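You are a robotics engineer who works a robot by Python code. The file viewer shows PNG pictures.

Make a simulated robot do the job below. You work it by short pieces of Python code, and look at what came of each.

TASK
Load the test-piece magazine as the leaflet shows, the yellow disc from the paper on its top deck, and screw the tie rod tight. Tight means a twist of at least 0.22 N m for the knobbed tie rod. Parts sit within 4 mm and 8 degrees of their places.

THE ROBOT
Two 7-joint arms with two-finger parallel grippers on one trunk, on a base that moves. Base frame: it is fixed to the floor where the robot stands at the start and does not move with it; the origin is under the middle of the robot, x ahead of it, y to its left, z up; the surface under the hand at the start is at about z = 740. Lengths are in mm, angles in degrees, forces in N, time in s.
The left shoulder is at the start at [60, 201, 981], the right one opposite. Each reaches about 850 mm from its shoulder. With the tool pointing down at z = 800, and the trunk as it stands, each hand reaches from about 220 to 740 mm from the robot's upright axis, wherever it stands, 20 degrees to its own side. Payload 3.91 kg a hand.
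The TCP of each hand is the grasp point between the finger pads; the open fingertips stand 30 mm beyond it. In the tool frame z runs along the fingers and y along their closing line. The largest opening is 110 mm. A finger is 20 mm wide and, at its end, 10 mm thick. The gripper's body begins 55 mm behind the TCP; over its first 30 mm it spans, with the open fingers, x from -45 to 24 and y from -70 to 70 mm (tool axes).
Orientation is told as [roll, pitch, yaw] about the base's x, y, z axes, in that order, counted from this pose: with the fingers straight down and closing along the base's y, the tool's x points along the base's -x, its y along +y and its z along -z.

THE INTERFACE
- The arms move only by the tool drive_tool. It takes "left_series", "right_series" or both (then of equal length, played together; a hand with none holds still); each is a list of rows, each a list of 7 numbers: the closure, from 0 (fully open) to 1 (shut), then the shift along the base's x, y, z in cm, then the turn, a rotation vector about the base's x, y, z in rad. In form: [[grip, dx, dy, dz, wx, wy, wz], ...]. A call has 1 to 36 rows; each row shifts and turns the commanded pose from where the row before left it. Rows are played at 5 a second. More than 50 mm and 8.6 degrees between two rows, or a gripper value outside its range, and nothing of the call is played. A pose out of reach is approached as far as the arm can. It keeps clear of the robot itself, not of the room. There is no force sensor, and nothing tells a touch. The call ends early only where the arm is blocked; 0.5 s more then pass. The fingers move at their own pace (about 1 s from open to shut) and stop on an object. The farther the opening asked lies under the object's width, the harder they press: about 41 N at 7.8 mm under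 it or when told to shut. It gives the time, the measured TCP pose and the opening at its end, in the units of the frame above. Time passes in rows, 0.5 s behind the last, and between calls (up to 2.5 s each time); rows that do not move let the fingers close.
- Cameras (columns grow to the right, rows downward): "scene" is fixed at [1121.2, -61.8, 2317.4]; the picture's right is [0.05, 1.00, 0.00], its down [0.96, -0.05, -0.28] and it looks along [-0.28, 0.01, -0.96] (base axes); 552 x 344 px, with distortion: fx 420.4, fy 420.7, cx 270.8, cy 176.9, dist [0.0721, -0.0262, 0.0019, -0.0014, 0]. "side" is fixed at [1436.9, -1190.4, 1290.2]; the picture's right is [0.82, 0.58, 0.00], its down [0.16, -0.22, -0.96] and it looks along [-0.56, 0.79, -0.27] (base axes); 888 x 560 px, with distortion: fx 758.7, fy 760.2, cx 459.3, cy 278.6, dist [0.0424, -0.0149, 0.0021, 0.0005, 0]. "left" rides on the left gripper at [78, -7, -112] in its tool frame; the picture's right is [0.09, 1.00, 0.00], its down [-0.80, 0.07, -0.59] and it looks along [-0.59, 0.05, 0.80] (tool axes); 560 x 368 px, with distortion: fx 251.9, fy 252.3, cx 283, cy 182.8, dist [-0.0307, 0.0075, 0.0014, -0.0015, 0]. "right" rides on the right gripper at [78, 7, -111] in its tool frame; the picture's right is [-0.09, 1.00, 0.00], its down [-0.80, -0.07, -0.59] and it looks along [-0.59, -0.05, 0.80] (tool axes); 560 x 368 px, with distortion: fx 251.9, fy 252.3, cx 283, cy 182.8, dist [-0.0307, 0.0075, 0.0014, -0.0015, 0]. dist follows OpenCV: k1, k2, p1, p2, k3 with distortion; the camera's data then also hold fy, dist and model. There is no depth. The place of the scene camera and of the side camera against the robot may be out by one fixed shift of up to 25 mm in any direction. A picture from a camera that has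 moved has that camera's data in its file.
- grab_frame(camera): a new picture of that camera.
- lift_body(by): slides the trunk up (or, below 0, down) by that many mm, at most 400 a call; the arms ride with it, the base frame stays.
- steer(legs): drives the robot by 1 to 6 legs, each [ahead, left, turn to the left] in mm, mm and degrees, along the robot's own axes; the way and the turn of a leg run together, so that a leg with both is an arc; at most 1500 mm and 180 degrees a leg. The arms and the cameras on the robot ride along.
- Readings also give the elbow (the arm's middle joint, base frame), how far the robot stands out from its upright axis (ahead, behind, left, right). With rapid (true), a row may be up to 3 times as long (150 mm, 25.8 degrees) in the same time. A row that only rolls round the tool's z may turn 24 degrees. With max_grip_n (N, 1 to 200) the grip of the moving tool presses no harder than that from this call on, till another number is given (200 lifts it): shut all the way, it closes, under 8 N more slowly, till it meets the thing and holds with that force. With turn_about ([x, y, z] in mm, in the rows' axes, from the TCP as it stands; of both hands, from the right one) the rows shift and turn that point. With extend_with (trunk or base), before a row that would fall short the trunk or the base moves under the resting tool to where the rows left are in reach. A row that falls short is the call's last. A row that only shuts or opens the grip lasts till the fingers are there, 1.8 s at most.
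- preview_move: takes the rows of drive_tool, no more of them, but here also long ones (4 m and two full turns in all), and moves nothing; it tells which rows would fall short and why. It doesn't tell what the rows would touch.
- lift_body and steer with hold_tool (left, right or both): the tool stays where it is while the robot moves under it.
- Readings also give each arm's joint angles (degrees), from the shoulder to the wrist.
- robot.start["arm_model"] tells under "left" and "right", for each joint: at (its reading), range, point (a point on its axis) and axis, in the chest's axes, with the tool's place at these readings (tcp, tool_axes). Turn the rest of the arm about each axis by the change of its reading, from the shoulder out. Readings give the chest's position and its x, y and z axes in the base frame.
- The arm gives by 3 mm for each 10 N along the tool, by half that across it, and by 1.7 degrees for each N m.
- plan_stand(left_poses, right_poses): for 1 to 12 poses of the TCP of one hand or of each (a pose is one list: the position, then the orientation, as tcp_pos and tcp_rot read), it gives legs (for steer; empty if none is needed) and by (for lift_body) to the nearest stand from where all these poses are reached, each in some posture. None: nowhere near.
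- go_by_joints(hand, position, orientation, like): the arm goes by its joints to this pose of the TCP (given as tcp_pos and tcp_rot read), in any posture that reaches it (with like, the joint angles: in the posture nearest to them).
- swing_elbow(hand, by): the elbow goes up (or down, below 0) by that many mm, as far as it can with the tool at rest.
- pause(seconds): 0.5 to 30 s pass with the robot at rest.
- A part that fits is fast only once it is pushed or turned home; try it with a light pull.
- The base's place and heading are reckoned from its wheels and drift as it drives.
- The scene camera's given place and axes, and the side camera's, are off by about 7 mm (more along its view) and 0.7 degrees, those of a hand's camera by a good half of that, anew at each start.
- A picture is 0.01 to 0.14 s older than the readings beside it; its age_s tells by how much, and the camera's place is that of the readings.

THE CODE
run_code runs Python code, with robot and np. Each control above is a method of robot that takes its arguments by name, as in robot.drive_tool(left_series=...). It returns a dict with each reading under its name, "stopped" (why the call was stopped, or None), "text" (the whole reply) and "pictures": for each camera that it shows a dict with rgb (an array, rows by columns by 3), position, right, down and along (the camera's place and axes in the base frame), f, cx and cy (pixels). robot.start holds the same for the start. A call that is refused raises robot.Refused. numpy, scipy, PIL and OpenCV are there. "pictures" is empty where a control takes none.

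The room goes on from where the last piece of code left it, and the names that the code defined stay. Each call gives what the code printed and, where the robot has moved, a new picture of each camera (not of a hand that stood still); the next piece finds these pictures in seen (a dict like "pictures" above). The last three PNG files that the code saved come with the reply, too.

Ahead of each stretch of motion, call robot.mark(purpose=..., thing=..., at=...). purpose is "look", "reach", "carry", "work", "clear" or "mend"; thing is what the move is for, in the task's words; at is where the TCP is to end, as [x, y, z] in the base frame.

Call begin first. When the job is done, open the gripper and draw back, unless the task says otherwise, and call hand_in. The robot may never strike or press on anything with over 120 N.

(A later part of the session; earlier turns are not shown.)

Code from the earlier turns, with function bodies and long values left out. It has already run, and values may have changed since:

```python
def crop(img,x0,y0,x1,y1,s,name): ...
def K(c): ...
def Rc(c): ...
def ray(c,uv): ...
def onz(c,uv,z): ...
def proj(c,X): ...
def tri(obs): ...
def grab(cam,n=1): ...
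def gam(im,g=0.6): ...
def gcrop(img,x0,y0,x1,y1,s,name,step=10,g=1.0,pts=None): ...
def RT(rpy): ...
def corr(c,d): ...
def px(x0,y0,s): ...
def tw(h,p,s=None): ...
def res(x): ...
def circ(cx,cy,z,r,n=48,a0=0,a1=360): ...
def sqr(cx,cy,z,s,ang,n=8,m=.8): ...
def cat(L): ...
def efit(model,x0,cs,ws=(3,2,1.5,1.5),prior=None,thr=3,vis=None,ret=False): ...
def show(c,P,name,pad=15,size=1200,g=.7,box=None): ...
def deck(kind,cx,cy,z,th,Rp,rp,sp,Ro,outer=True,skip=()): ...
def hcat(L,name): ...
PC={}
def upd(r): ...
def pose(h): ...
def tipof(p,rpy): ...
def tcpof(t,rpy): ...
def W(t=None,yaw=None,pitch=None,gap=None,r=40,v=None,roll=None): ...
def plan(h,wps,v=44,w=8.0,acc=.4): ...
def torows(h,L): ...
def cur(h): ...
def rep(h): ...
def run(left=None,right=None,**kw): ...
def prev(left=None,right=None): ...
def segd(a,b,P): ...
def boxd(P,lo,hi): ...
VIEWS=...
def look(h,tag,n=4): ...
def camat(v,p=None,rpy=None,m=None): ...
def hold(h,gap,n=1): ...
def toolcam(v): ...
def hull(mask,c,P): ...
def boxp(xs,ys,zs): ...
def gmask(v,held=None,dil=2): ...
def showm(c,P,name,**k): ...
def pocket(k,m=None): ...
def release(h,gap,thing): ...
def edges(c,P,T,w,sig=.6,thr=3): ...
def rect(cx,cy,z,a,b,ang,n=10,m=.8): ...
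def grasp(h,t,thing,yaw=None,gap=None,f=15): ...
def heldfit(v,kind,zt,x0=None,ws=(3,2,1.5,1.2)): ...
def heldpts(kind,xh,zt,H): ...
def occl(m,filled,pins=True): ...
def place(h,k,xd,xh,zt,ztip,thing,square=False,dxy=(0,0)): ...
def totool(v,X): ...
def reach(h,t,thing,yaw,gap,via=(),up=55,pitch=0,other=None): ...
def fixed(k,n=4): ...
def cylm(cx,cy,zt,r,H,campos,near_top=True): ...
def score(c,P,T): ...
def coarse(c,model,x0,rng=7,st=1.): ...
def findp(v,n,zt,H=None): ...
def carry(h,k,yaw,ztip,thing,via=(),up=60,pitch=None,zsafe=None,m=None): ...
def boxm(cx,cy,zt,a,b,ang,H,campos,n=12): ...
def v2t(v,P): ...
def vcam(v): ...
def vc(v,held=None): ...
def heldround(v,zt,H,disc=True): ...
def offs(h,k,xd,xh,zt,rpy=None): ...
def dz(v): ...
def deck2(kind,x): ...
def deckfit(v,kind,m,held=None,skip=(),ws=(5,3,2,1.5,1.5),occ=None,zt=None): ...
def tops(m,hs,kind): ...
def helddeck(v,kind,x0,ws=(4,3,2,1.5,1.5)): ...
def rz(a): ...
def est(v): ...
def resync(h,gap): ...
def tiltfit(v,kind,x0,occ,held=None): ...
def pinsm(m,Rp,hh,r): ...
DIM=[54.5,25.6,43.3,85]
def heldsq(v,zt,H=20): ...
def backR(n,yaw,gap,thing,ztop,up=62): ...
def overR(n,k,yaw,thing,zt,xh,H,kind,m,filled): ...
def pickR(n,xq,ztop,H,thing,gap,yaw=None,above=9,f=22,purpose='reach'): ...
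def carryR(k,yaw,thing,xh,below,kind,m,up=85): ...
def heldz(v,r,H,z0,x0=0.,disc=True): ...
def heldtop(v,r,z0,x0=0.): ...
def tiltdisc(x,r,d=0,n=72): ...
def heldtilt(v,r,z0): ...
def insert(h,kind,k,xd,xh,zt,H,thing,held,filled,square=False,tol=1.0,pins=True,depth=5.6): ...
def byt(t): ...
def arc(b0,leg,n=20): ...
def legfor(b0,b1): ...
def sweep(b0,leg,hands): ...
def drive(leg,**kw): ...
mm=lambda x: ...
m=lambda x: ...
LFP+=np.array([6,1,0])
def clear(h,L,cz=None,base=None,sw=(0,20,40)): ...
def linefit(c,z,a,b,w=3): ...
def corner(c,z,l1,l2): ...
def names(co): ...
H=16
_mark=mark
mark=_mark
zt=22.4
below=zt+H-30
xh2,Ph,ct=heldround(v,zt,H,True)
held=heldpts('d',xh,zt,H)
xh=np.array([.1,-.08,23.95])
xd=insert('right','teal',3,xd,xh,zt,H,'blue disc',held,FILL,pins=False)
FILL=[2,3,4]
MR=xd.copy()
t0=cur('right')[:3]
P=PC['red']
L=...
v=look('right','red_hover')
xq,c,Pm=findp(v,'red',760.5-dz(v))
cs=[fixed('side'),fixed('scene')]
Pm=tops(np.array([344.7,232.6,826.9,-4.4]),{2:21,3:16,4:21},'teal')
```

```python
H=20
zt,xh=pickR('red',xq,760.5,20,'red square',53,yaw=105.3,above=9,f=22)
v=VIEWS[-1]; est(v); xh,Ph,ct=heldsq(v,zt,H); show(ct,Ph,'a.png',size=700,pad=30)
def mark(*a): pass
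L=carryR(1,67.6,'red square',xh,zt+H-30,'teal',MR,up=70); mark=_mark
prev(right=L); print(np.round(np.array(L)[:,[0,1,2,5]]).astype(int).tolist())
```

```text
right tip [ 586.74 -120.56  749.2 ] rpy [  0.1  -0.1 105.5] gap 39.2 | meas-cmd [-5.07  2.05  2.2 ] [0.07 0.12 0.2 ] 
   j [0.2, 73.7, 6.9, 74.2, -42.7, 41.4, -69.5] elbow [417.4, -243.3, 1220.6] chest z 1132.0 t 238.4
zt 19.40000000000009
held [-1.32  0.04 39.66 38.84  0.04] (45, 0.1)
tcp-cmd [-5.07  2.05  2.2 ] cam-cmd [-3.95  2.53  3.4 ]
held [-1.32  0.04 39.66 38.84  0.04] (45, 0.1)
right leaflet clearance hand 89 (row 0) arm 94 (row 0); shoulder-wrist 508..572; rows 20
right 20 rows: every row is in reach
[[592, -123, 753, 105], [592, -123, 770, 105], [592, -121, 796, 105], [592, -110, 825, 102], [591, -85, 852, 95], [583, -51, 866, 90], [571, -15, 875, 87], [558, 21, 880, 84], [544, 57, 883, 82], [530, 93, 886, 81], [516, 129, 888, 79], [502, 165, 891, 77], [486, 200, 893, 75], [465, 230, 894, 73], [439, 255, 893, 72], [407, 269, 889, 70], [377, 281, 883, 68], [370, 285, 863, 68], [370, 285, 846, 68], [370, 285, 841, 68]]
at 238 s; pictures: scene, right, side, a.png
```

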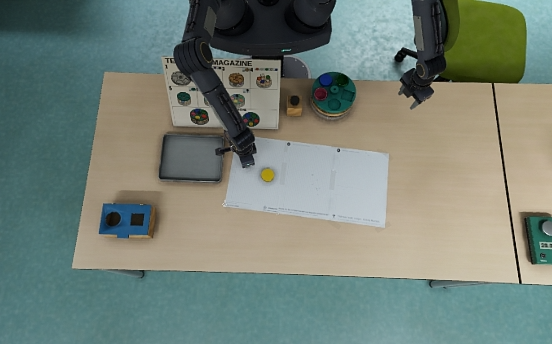

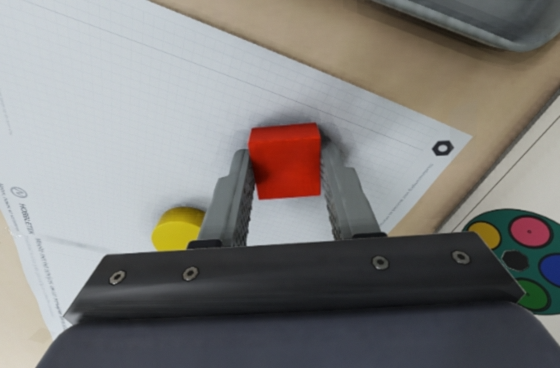

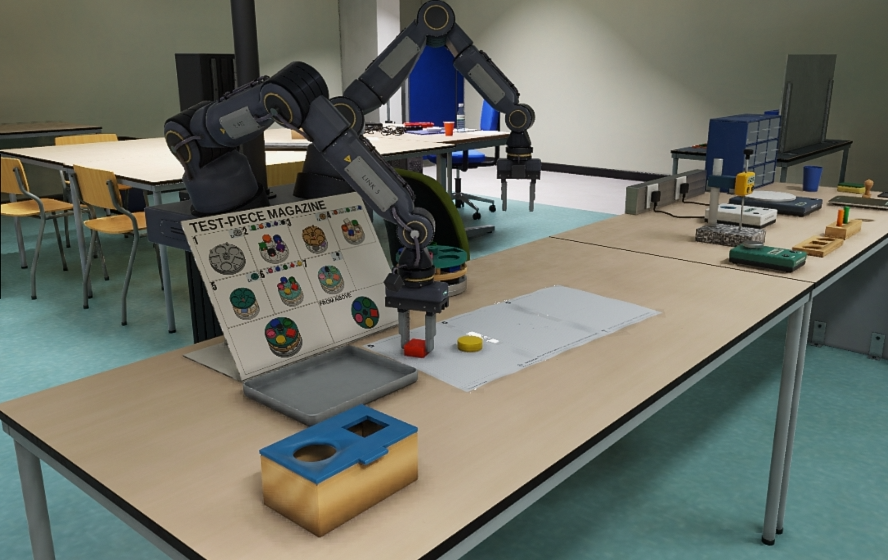

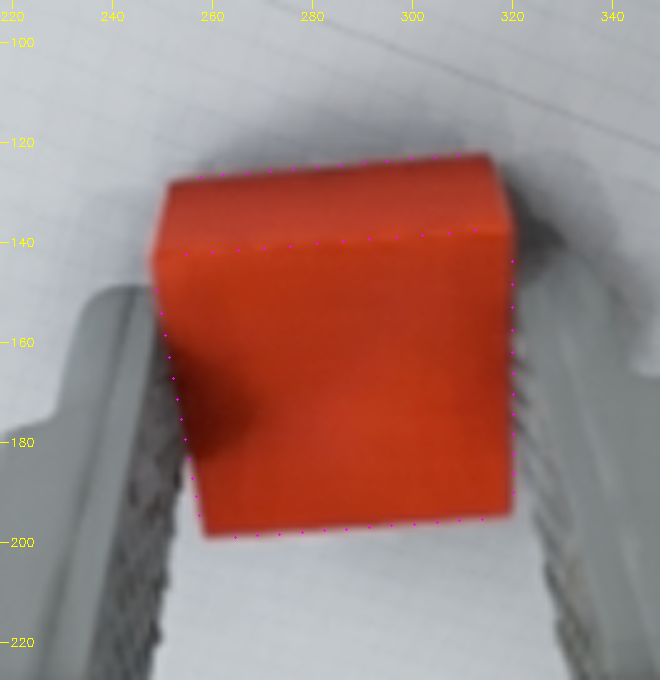

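```python
L=carryR(1,67.6,'red square',xh,zt+H-30,'teal',MR+[1,0,0,0],up=70); run(right=L)
v=look('right','red_over'); est(v); xh,Ph,ct=heldsq(v,zt,H); held=heldpts('s',xh,zt,H)
xd,c=deckfit(v,'teal',MR,held,occ=occl(MR,FILL,False))
showm(c,deck2('teal',xd)[0],'a.png',size=1300); show(ct,Ph,'b.png',size=600); print(offs('right',1,xd,xh,zt)-cur('right')[:2])
```

```text
right leaflet clearance hand 89 (row 0) arm 93 (row 0); shoulder-wrist 508..572; rows 20
right tip [363.95 286.66 845.5 ] rpy [ 0.3  0.  67.7] gap 39.2 | meas-cmd [-6.46  2.07  4.8 ] [0.11 0.28 0.1 ] 
   j [-55.0, 84.3, 8.5, 60.3, -23.2, 55.1, 5.5] elbow [293.0, 39.3, 1259.1] chest z 1132.8 t 242.9
tcp-cmd [-6.46  2.07  4.8 ] cam-cmd [-5.39  3.5   2.6 ]
held [-1.22  0.43 39.87 39.96 -0.24] (42, 0.11)
deck [351.16 234.92 823.05  -3.85] (100, 0.27) z expected 821.5
[ 0.81 -0.31]
at 243 s; pictures: scene, right, side, a.png, b.png
```

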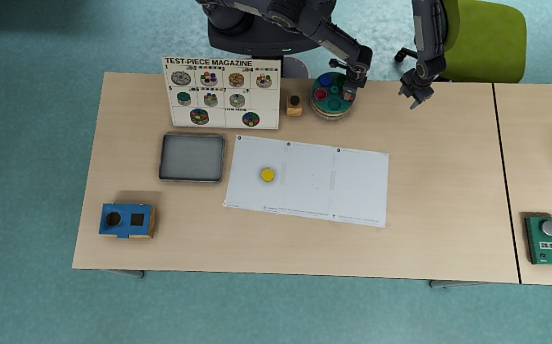

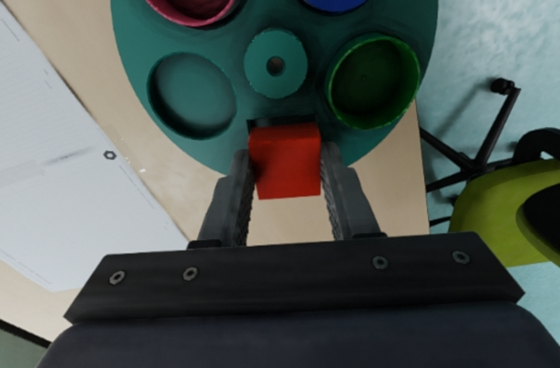

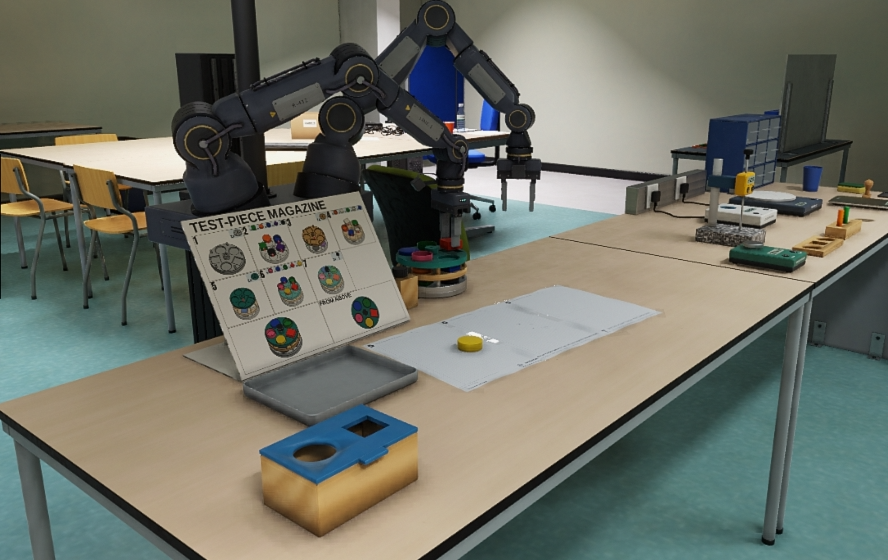

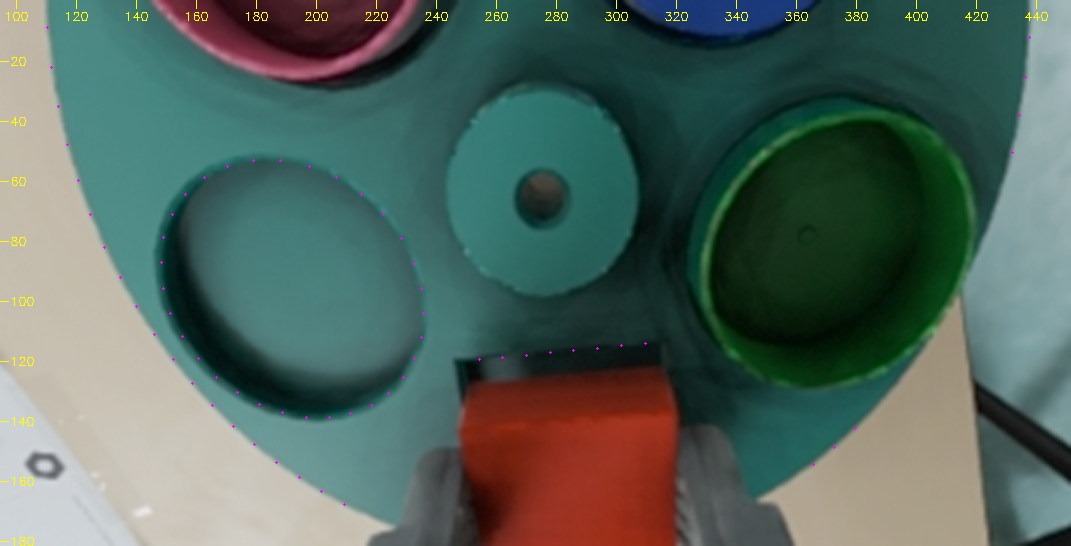

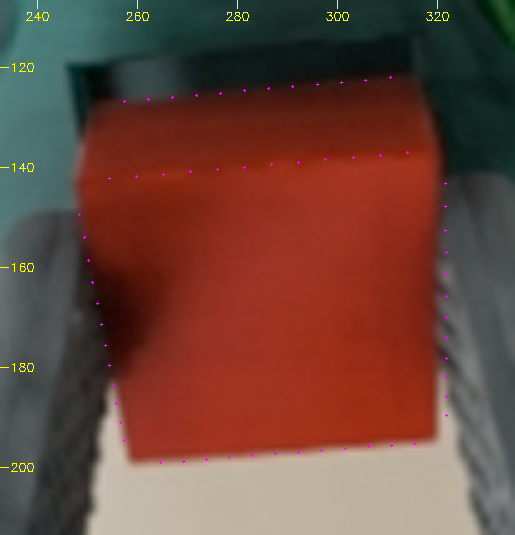

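```python
xh=np.array([-1.27,.04,39.7,38.84,0.]); held=heldpts('s',xh,zt,H)
xd=insert('right','teal',1,xd,xh,zt,H,'red square',held,FILL,square=True,pins=False)
```

```text
error [ 0.44 -0.22] yaw 0.5535628666368808 gap below 8.24845553995226
right tip [365.47 286.53 837.9 ] rpy [-0.1 -0.1 68.2] gap 39.2 | meas-cmd [-5.56  2.16  3.85] [ 0.06 -0.13  0.05] 
   j [-55.0, 85.1, 8.1, 60.1, -23.6, 54.4, 5.2] elbow [289.9, 40.2, 1255.5] chest z 1132.7 t 243.9
deck [349.27 235.38 823.34  -3.94] (104, 0.3) z expected 822.3
error [-1.76  0.41] yaw -0.09724122244055877 gap below 1.3082346309536206
right tip [366.47 287.93 838.5 ] rpy [-0.1 -0.1 68.2] gap 39.2 | meas-cmd [-3.24  3.26  4.96] [ 0.06 -0.13  0.14] 
   j [-55.1, 85.0, 8.1, 60.4, -23.6, 54.2, 5.4] elbow [291.5, 42.0, 1257.5] chest z 1132.8 t 244.5
deck [349.49 235.68 823.01  -4.71] (96, 0.32) z expected 821.5
error [0.44 0.13] yaw -0.7637154397559698 gap below 1.1353941810099286
right tip [364.95 286.68 829.6 ] rpy [-0.1  0.  67.7] gap 39.2 | meas-cmd [-5.09  1.96  2.59] [-0.04 -0.09  0.41] 
   j [-55.0, 85.9, 7.9, 59.8, -23.5, 53.9, 5.7] elbow [287.3, 41.7, 1250.3] chest z 1132.8 t 245.2
deck [348.77 235.72 823.46  -5.11] (85, 0.27) z expected 822.4
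final error [-0.28 -0.09] bottom below rim 5.853686227348817
at 245 s; pictures: scene, right, side, a.png
```

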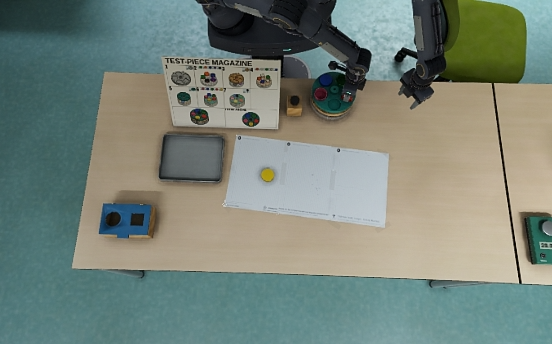

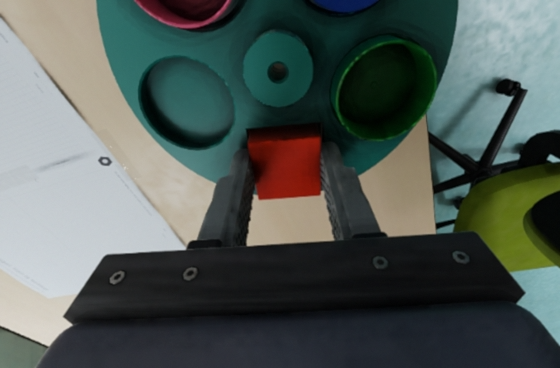

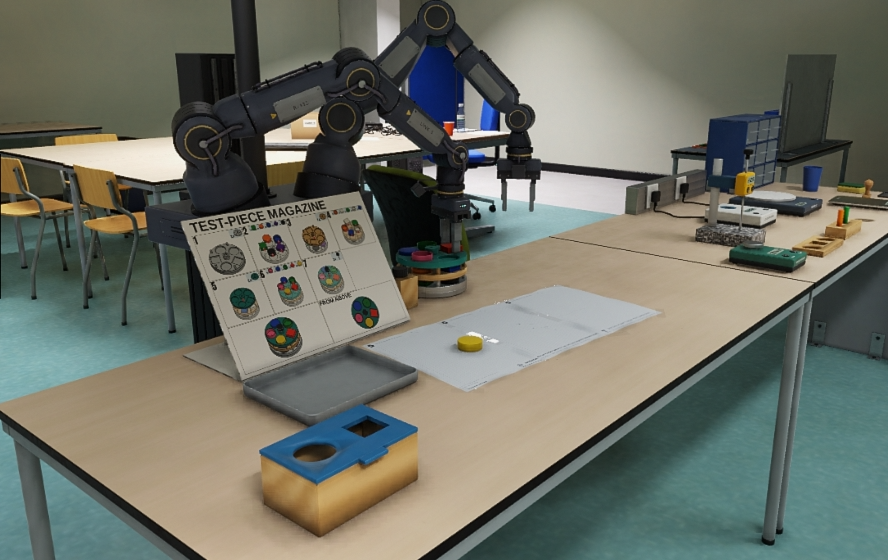

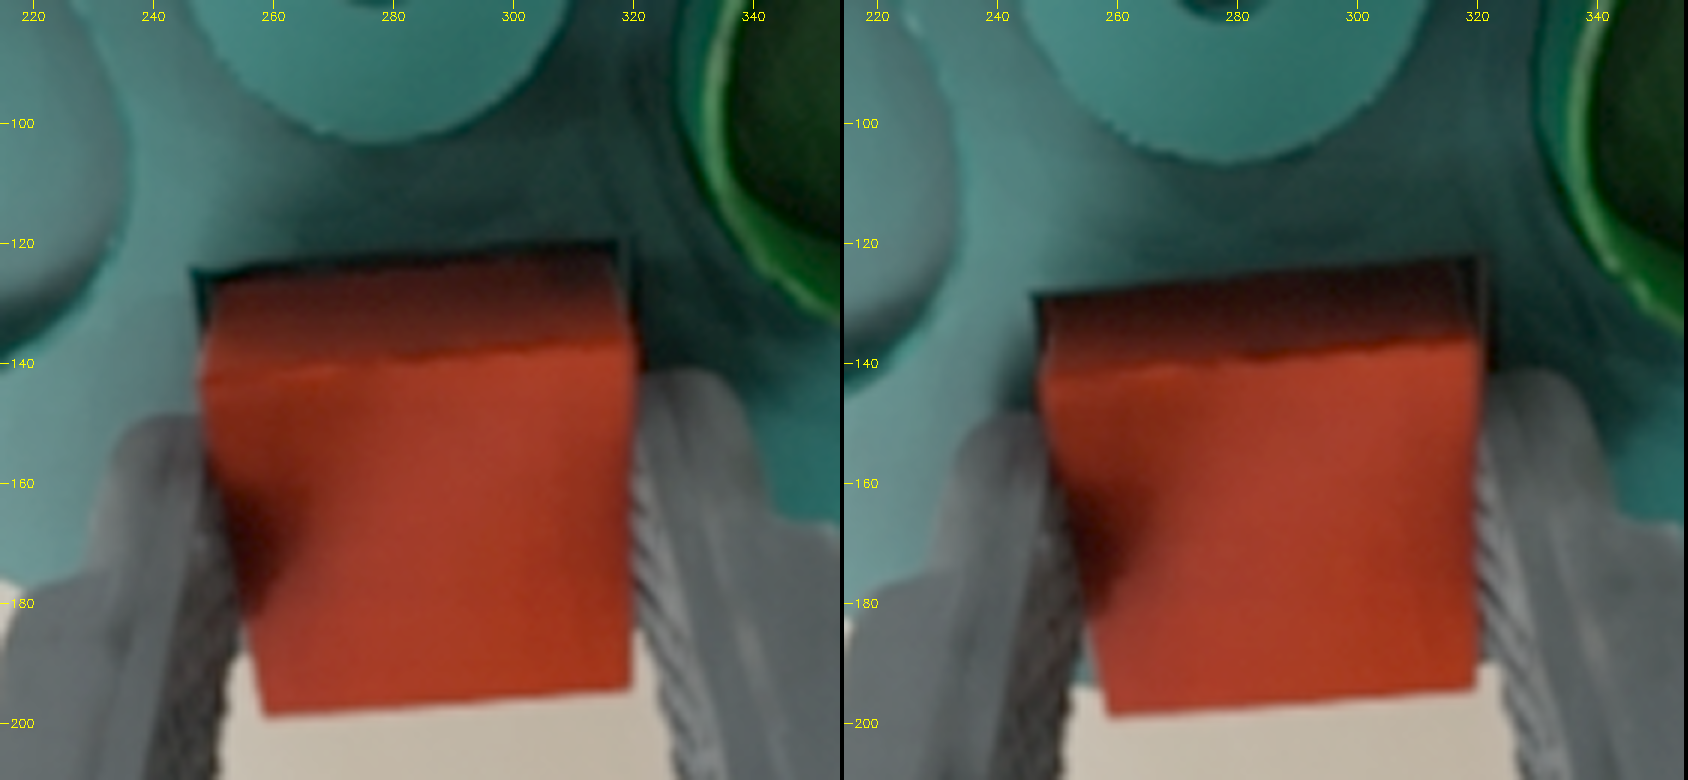

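```python
release('right',47,'red square'); FILL=[1,2,3,4]; MR=xd.copy(); MR[2]=825.3
PC['yellow'][:2]=[655,-40.5]
t0=cur('right')[:3]; P=PC['yellow']
L=plan('right',[W(t0+[0,0,58],r=28),W((500,190,885),yaw=52,r=90),W((P[0]-18,P[1]+28,756.3+68),yaw=27,gap=62,r=40),W((P[0],P[1],756.3+26),yaw=25,v=25)])
clear('right',L,sw=(0,25,50)); prev(right=L); mark('reach','yellow disc',L); run(right=L)
v=look('right','yellow_hover'); est(v); xq,c,Pm=findp(v,'yellow',756.4-dz(v)); showm(c,Pm,'a.png',pad=70,size=900)
cs=[fixed('side'),fixed('scene')]
Pm=tops(np.array([344.7,232.6,826.9,-4.8]),{1:20,2:21,3:16,4:21},'teal'); hcat([show(cs[0],Pm,None,size=800,pad=40),show(cs[1],Pm,None,size=600)],'b.png')
```

```text
right tip [364.7 286.7 829.9] rpy [ 0.   0.  67.7] gap 47.3 | meas-cmd [-5.29  1.96  2.89] [0.   0.   0.41] 
   j [-55.0, 86.0, 7.9, 59.8, -23.5, 54.0, 5.6] elbow [287.3, 41.7, 1250.3] chest z 1132.8 t 246.2
right leaflet clearance hand 122 (row 7) arm 84 (row 14); shoulder-wrist 556..592; rows 15
right 15 rows: every row is in reach
right tip [654.51 -38.83 784.8 ] rpy [ 0.2  0.1 25.3] gap 62.0 | meas-cmd [-0.4  1.6  2.5] [0.14 0.18 0.3 ] 
   j [-13.8, 82.4, -3.0, 49.0, -20.1, 55.1, -0.1] elbow [418.5, -150.1, 1201.3] chest z 1129.7 t 249.7
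tcp-cmd [-0.4  1.6  2.5] cam-cmd [-0.07  0.5   2.2 ]
yellow [651.56 -38.96  23.92] (69, 0.09)
at 250 s; pictures: scene, right, side, a.png, b.png
```

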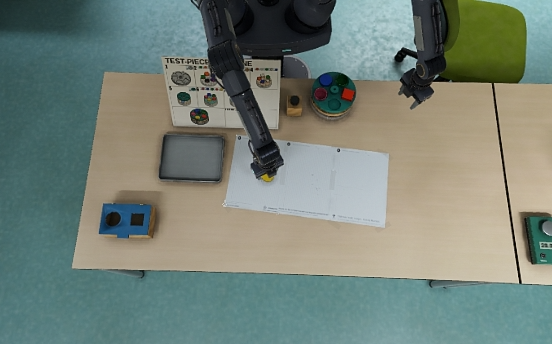

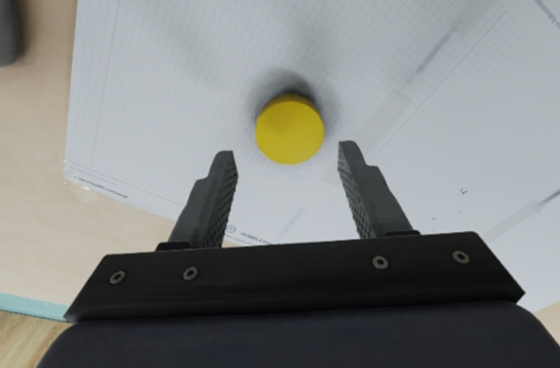

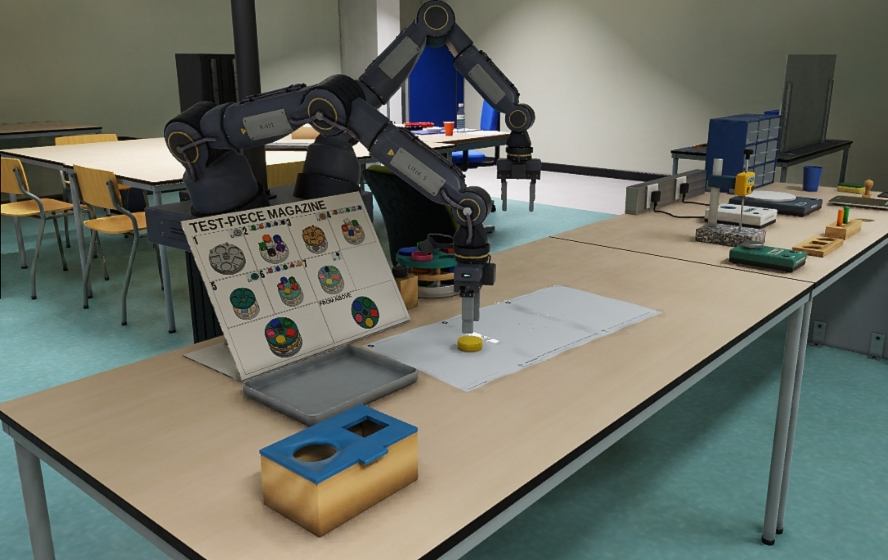

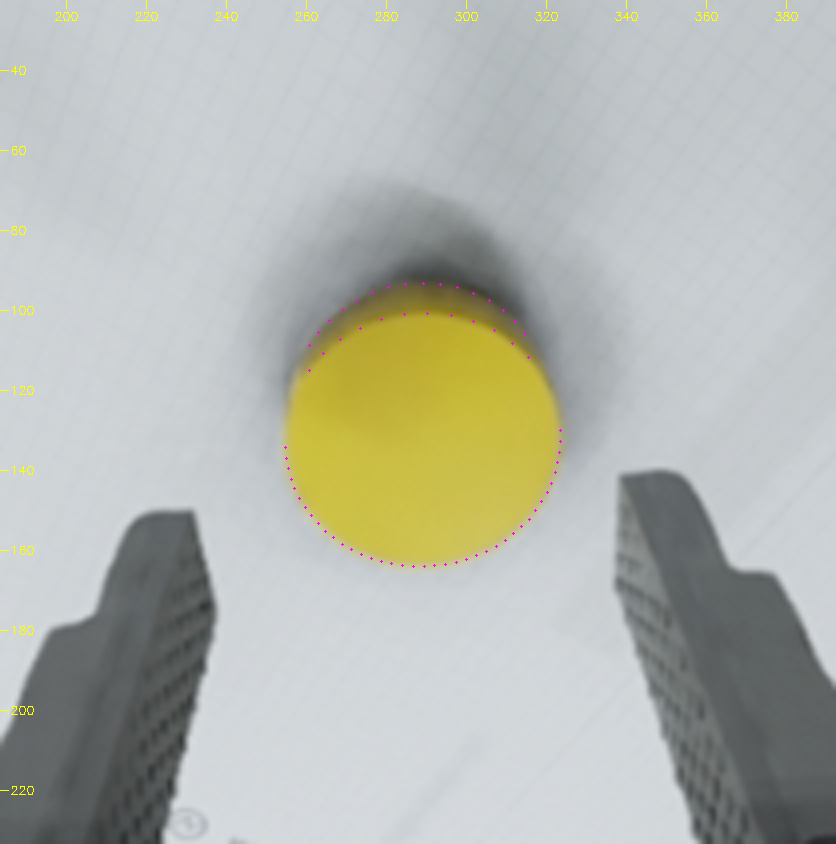

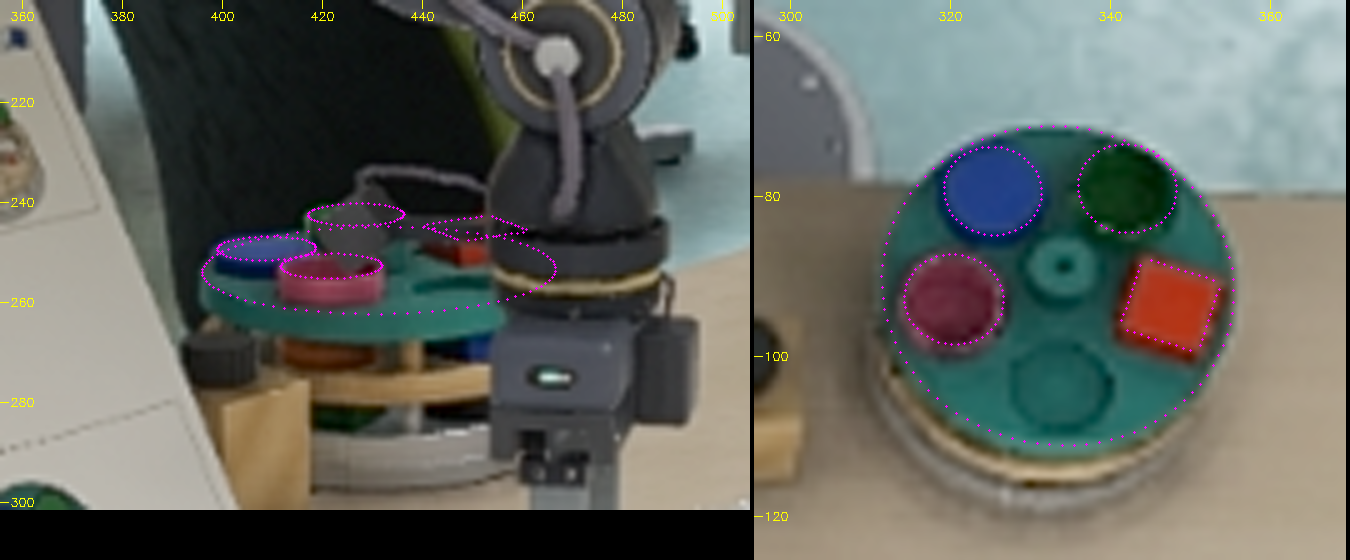

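```python
H=16
zt,xh=pickR('yellow',xq+[.7,0,0],756.4,16,'yellow disc',58,above=6.8,f=33)
v=VIEWS[-1]; est(v); xt,Pt,ct=heldtop(v,23.9,zt,xh[0]); show(ct,Pt,'a.png',size=700,pad=30)
below=zt+H-30; t0=cur('right')[:3]; tg=offs('right',0,MR,xh,zt,[0,0,-5])
L=plan('right',[W(t0+[0,0,70],r=45,v=26),W((540,125,868),yaw=8,r=90,v=40),W(np.r_[tg,876],yaw=-5,r=20,v=36),W(np.r_[tg,823.5+6+below],v=20)],acc=.28)
clear('right',L,sw=(0,25,50)); prev(right=L); print(np.round(np.array(L)[:,[0,1,2,5]]).astype(int).tolist())
```

```text
right tip [650.43 -37.79 747.5 ] rpy [-0.1  0.2 25.2] gap 48.2 | meas-cmd [-1.76  1.26  2.75] [-0.18  0.14  0.2 ] 
   j [-13.1, 86.9, -3.6, 46.9, -20.4, 52.5, 0.3] elbow [422.5, -144.5, 1173.1] chest z 1129.7 t 251.4
zt 21.449999999999932
held [-0.74  0.02 23.94] (58, 0.11)
tcp-cmd [-1.76  1.26  2.75] cam-cmd [-2.13  1.46  3.25]
held top [-0.48 -0.06 21.12] (57, 0.14)
right leaflet clearance hand 111 (row 8) arm 70 (row 0); shoulder-wrist 531..596; rows 16
right 16 rows: every row is in reach
[[652, -39, 751, 25], [652, -39, 768, 25], [650, -35, 795, 25], [638, -18, 819, 23], [617, 12, 831, 20], [596, 43, 841, 16], [574, 74, 851, 13], [551, 103, 859, 10], [526, 130, 865, 7], [500, 155, 869, 4], [472, 177, 872, 2], [444, 199, 874, -1], [417, 220, 875, -4], [402, 231, 860, -5], [402, 231, 843, -5], [402, 231, 837, -5]]
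at 251 s; pictures: scene, right, side, a.png
```

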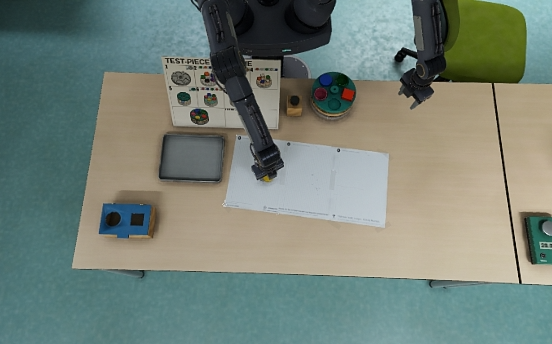

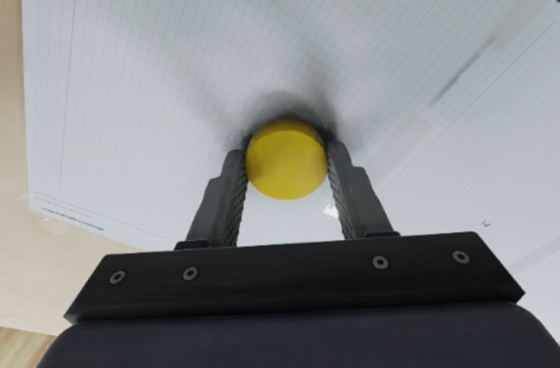

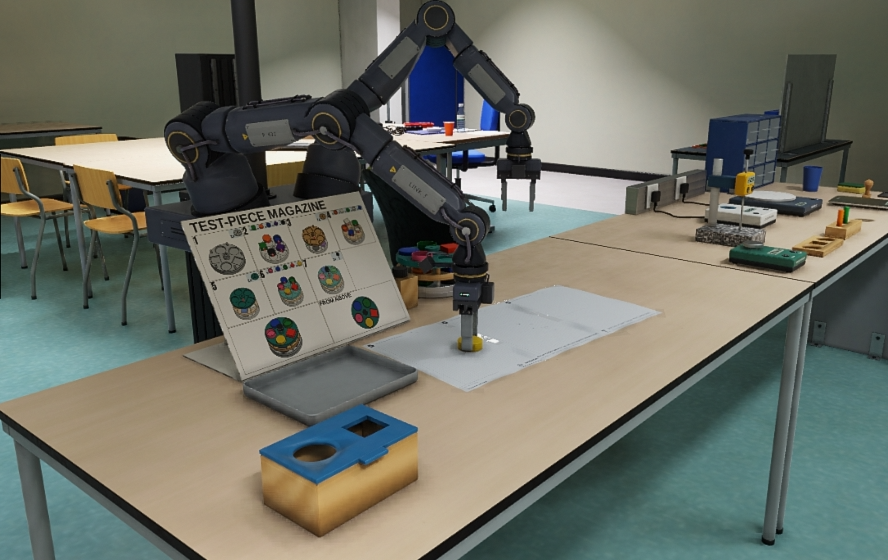

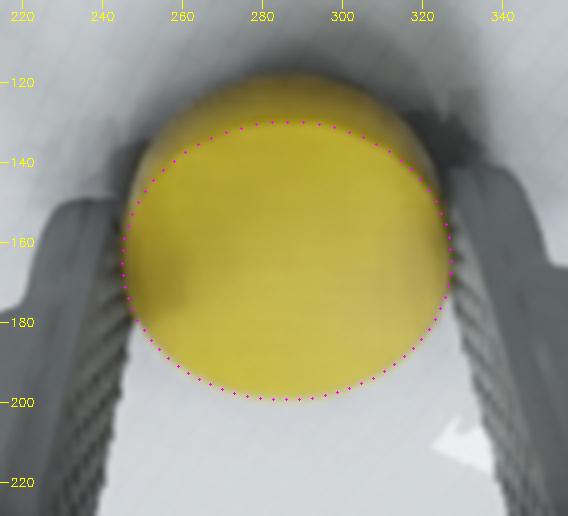

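```python
mark('carry','yellow disc',L); run(right=L)
v=look('right','yellow_over'); est(v); xt,Pt,ct=heldtop(v,23.9,zt,0); xh2,Ph,ct=heldround(v,zt,H,True); held=heldpts('d',xh,zt,H)
xd,c=deckfit(v,'teal',MR,held,occ=occl(MR,FILL,False))
showm(c,deck2('teal',xd)[0],'a.png',size=1300); show(ct,Ph,'b.png',size=600); print(offs('right',0,xd,xh,zt)-cur('right')[:2])
```

```text
right tip [396.26 231.05 837.6 ] rpy [ 0.1 -0.1 -4.8] gap 48.0 | meas-cmd [-6.12  0.1   0.65] [ 0.09 -0.11  0.2 ] 
   j [-57.4, 79.2, -7.0, 70.3, -6.3, 47.0, 64.2] elbow [273.8, 34.4, 1284.8] chest z 1130.6 t 255.0
tcp-cmd [-6.12  0.1   0.65] cam-cmd [-6.02  1.01  0.55]
held top [-0.24 -0.02 20.86] (57, 0.09)
held [-0.63 -0.03 24.02] (61, 0.07)
deck [351.53 236.03 825.37  -5.11] (50, 0.21) z expected 824.6
[2.76 0.32]
at 255 s; pictures: scene, right, side, a.png, b.png
```

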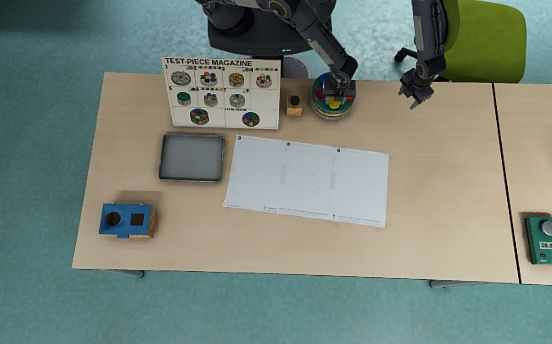

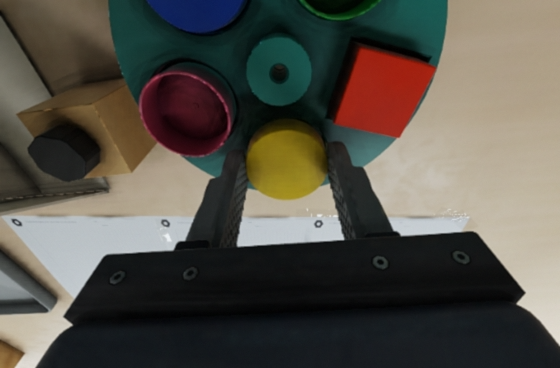

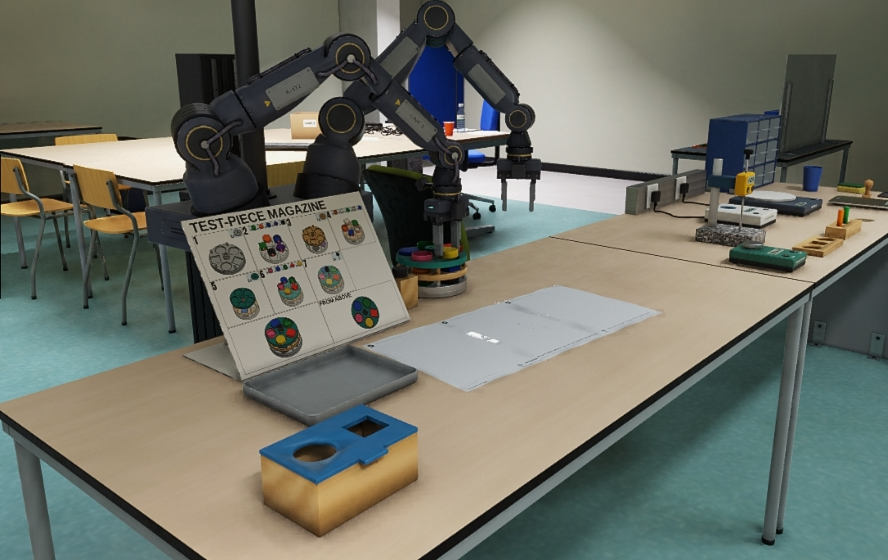

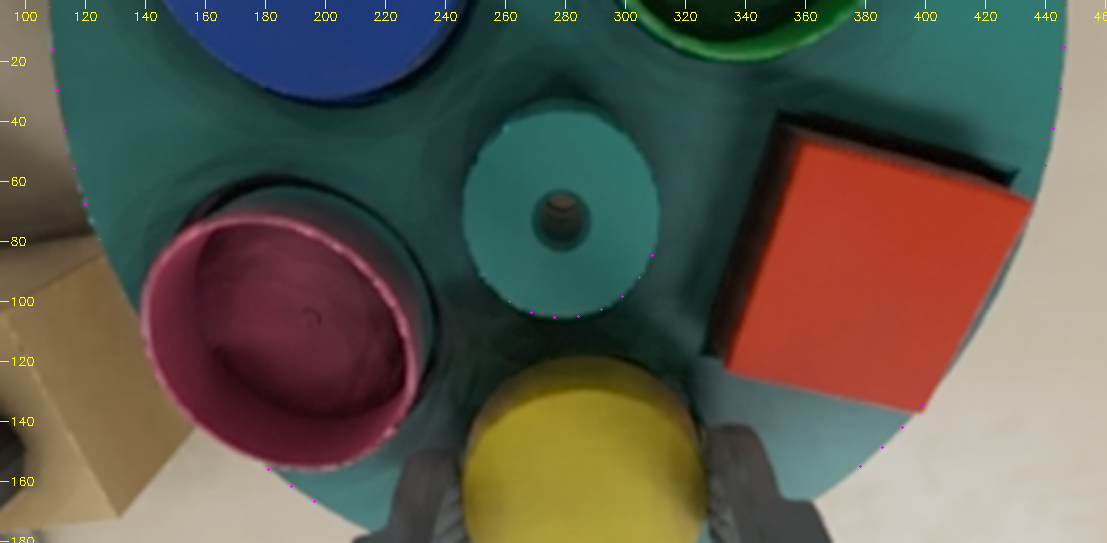

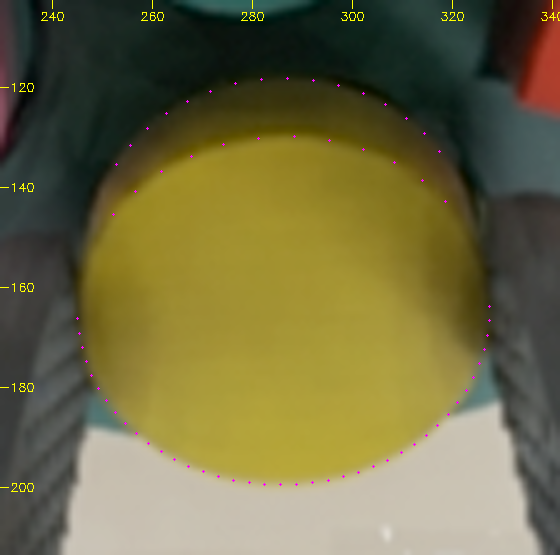

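```python
c=vc(v,held); mk=c['mask'].astype(np.uint8)
for k,hh in {1:20,2:21,3:16,4:21}.items():
    p=pocket(k,xd)
    Pk=np.vstack([rect(p[0],p[1],xd[2]+z_,40.6,40.6,xd[3]+72*k)[0] for z_ in(0,hh-6)]+[boxp((0,0),(0,0),(0,0))*0+[p[0],p[1],xd[2]]]) if k==1 else np.vstack([circ(p[0],p[1],xd[2]+z_,24.2)[0] for z_ in(0,hh-6)])
    hull(mk,c,Pk)
c['mask']=mk>0
x,q=efit(lambda x:deck('teal',*x,*DIM,skip=[0]),xd,[c],ws=(2,1.5,1.2,1),prior=[3,3,.5,5]); print(x,q)
showm(c,deck('teal',*x,*DIM)[0],'a.png',size=1400)
for uv in[(350.5,37),(430,57),(327,118)]:
    p=onz(c,uv,xd[2]); d=p[:2]-xd[:2]; print(p,np.linalg.norm(d),np.degrees(np.arctan2(d[1],d[0]))-72)
print(np.degrees(np.arctan2(21.65,54.5-21.65)),np.degrees(np.arctan2(21.65,54.5+21.65)))
```

```text
[351.36 236.13 825.45  -5.14] (48, 0.07)
[344.31 274.04 825.37] 38.68487683528551 28.74806841482301
[360.65 315.45 825.37] 79.9373139022683 11.449787250286846
[385.13 258.96 825.37] 40.67886586082174 -37.70152893467615
33.387131789556534 15.87083736812298
at 255 s; pictures: a.png
```

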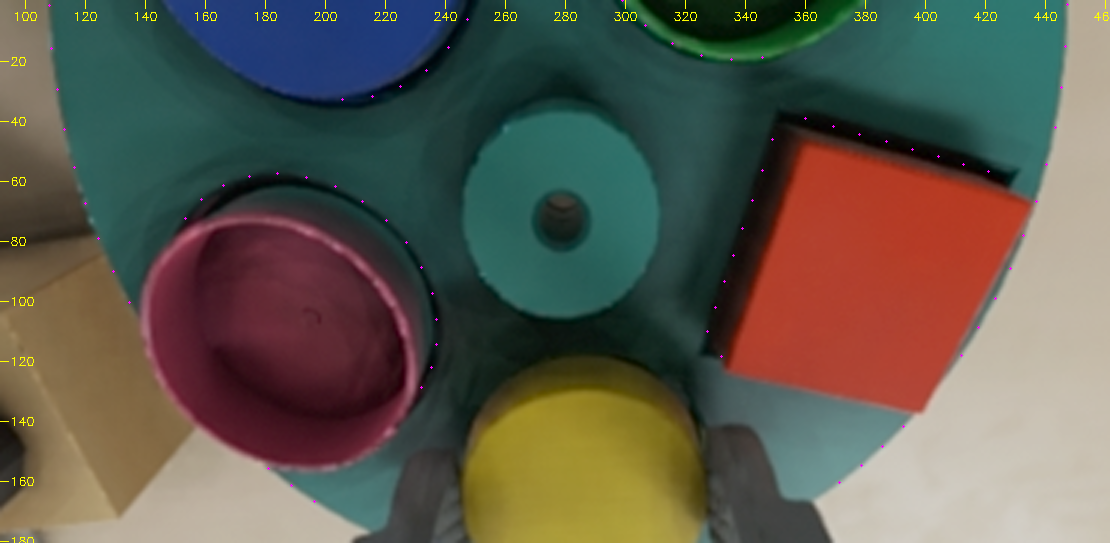

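```python
xd[3]=-4.7; xh=np.array([-.65,0,23.95])
xd=insert('right','teal',0,xd,xh,zt,H,'yellow disc',held,FILL,pins=False)
heldtilt(VIEWS[-1],23.9,zt)
```

```text
error [2.88 0.72] yaw 0.0 gap below 4.1349441265587075
right tip [398.65 232.3  837.5 ] rpy [ 0.  -0.1 -4.8] gap 48.0 | meas-cmd [-6.31  0.75  3.08] [-0.01 -0.1   0.2 ] 
   j [-57.2, 79.6, -7.0, 69.5, -6.3, 47.4, 63.9] elbow [278.5, 33.1, 1285.8] chest z 1130.6 t 255.6
deck [351.13 235.89 823.75  -4.07] (60, 0.21) z expected 822.8
error [-0.07  0.52] yaw 0.0 gap below 3.218789130984419
right tip [398.46 233.05 829.5 ] rpy [ 0.1 -0.1 -4.7] gap 48.0 | meas-cmd [-6.46  1.03  3.7 ] [ 0.09 -0.11  0.3 ] 
   j [-57.0, 80.6, -7.1, 69.2, -6.3, 46.6, 63.9] elbow [280.1, 34.8, 1277.6] chest z 1130.6 t 256.4
deck [350.84 236.19 823.21  -4.07] (53, 0.26) z expected 822.3
final error [-0.3   0.41] bottom below rim 4.862515351227216
x y z tilt [ 0.21  0.01 20.14  0.4 ] (59, 0.1)
at 256 s; pictures: scene, right, side, a.png
```

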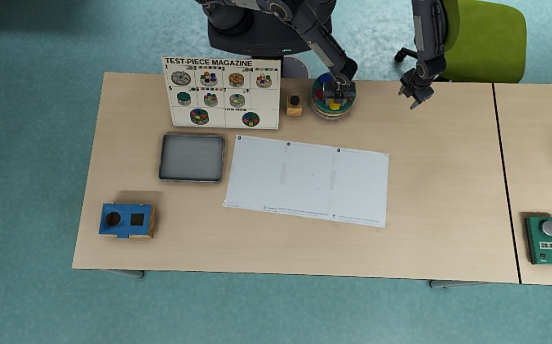

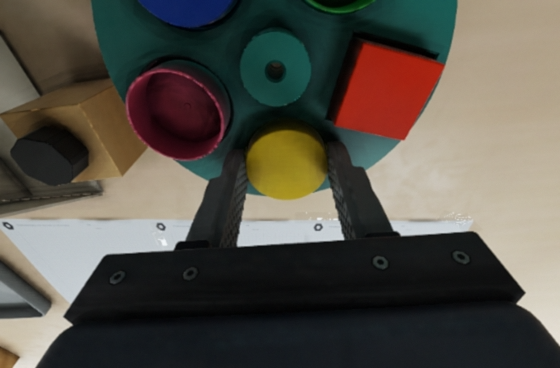

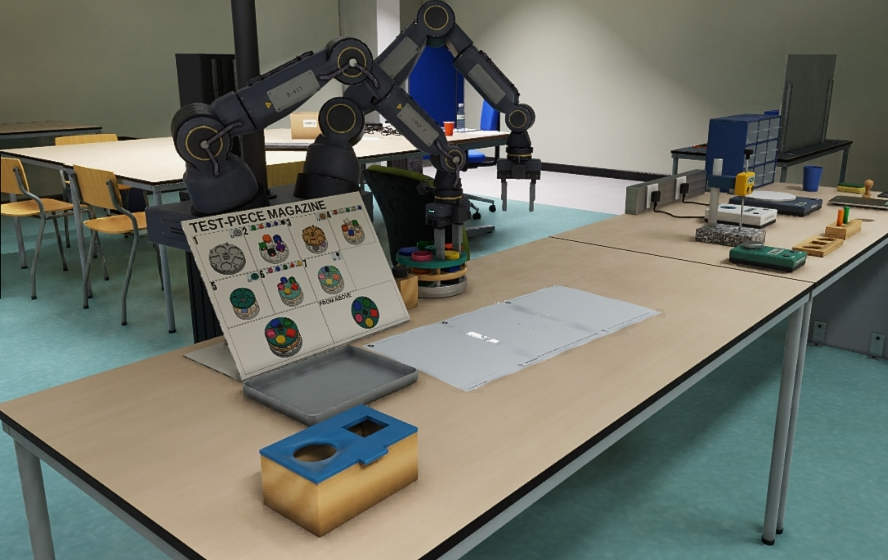

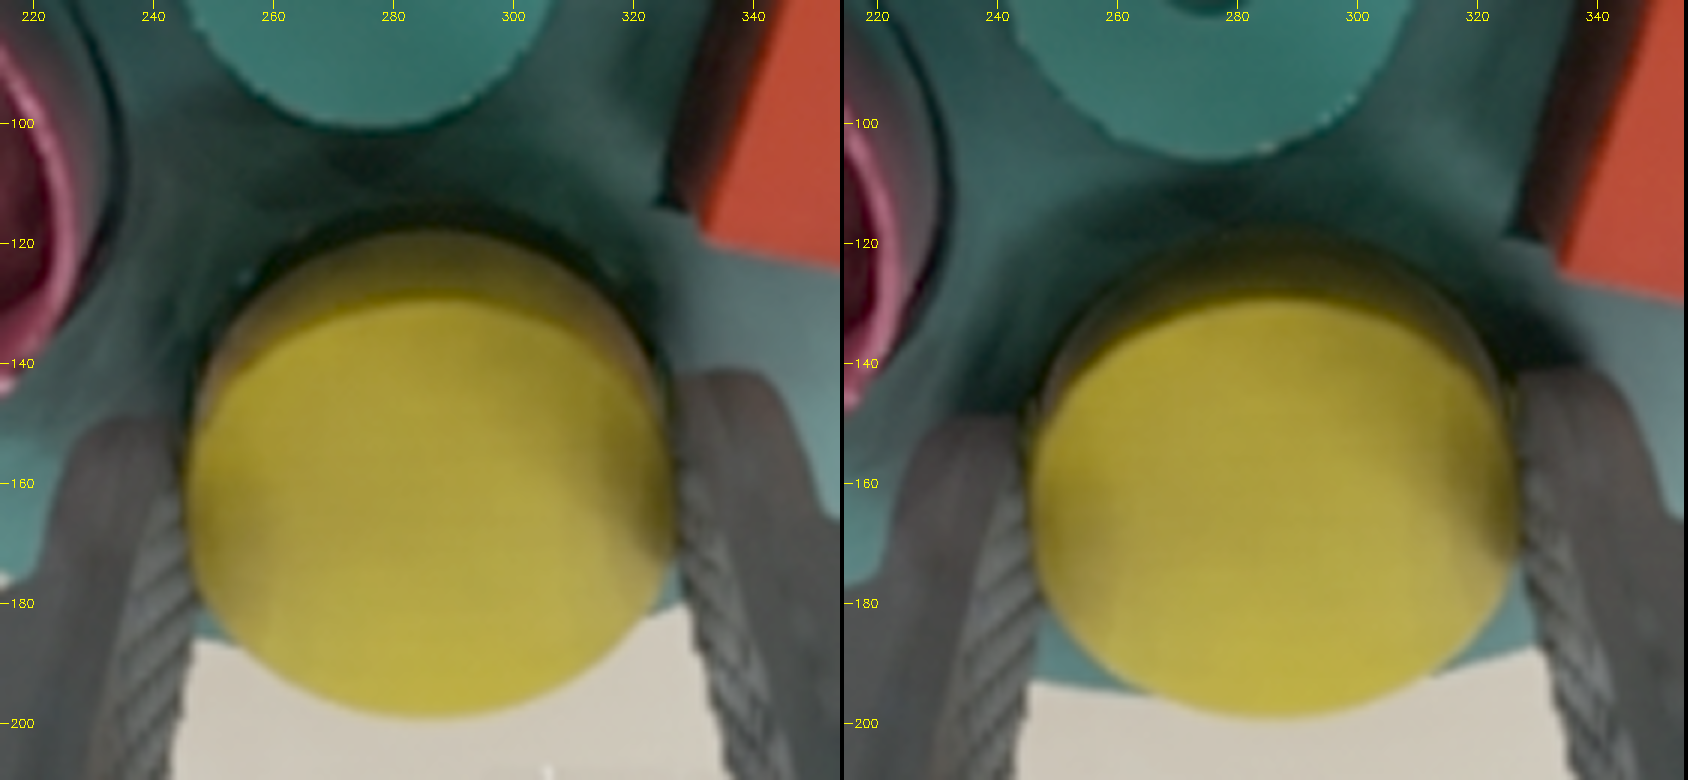

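```python
va=byt('bluedisc_over'); vb=byt('yellow_over')
va=va[-1] if isinstance(va,list) else va; vb=vb[-1] if isinstance(vb,list) else vb
gcrop(va['c']['rgb'],400,40,560,200,7,'a.png',g=.45,step=10); gcrop(vb['c']['rgb'],0,70,165,200,7,'b.png',g=.45,step=10)
print(LFP)
```

```text
[[ 276.8  -393.03 1005.  ]
 [ 277.55 -382.99 1004.98]
 [ 278.31 -372.94 1004.95]
 ...
 [ 460.29   -7.35  745.  ]
 [ 461.14    2.62  745.  ]
 [ 462.     12.59  745.  ]]
at 256 s; pictures: a.png, b.png
```

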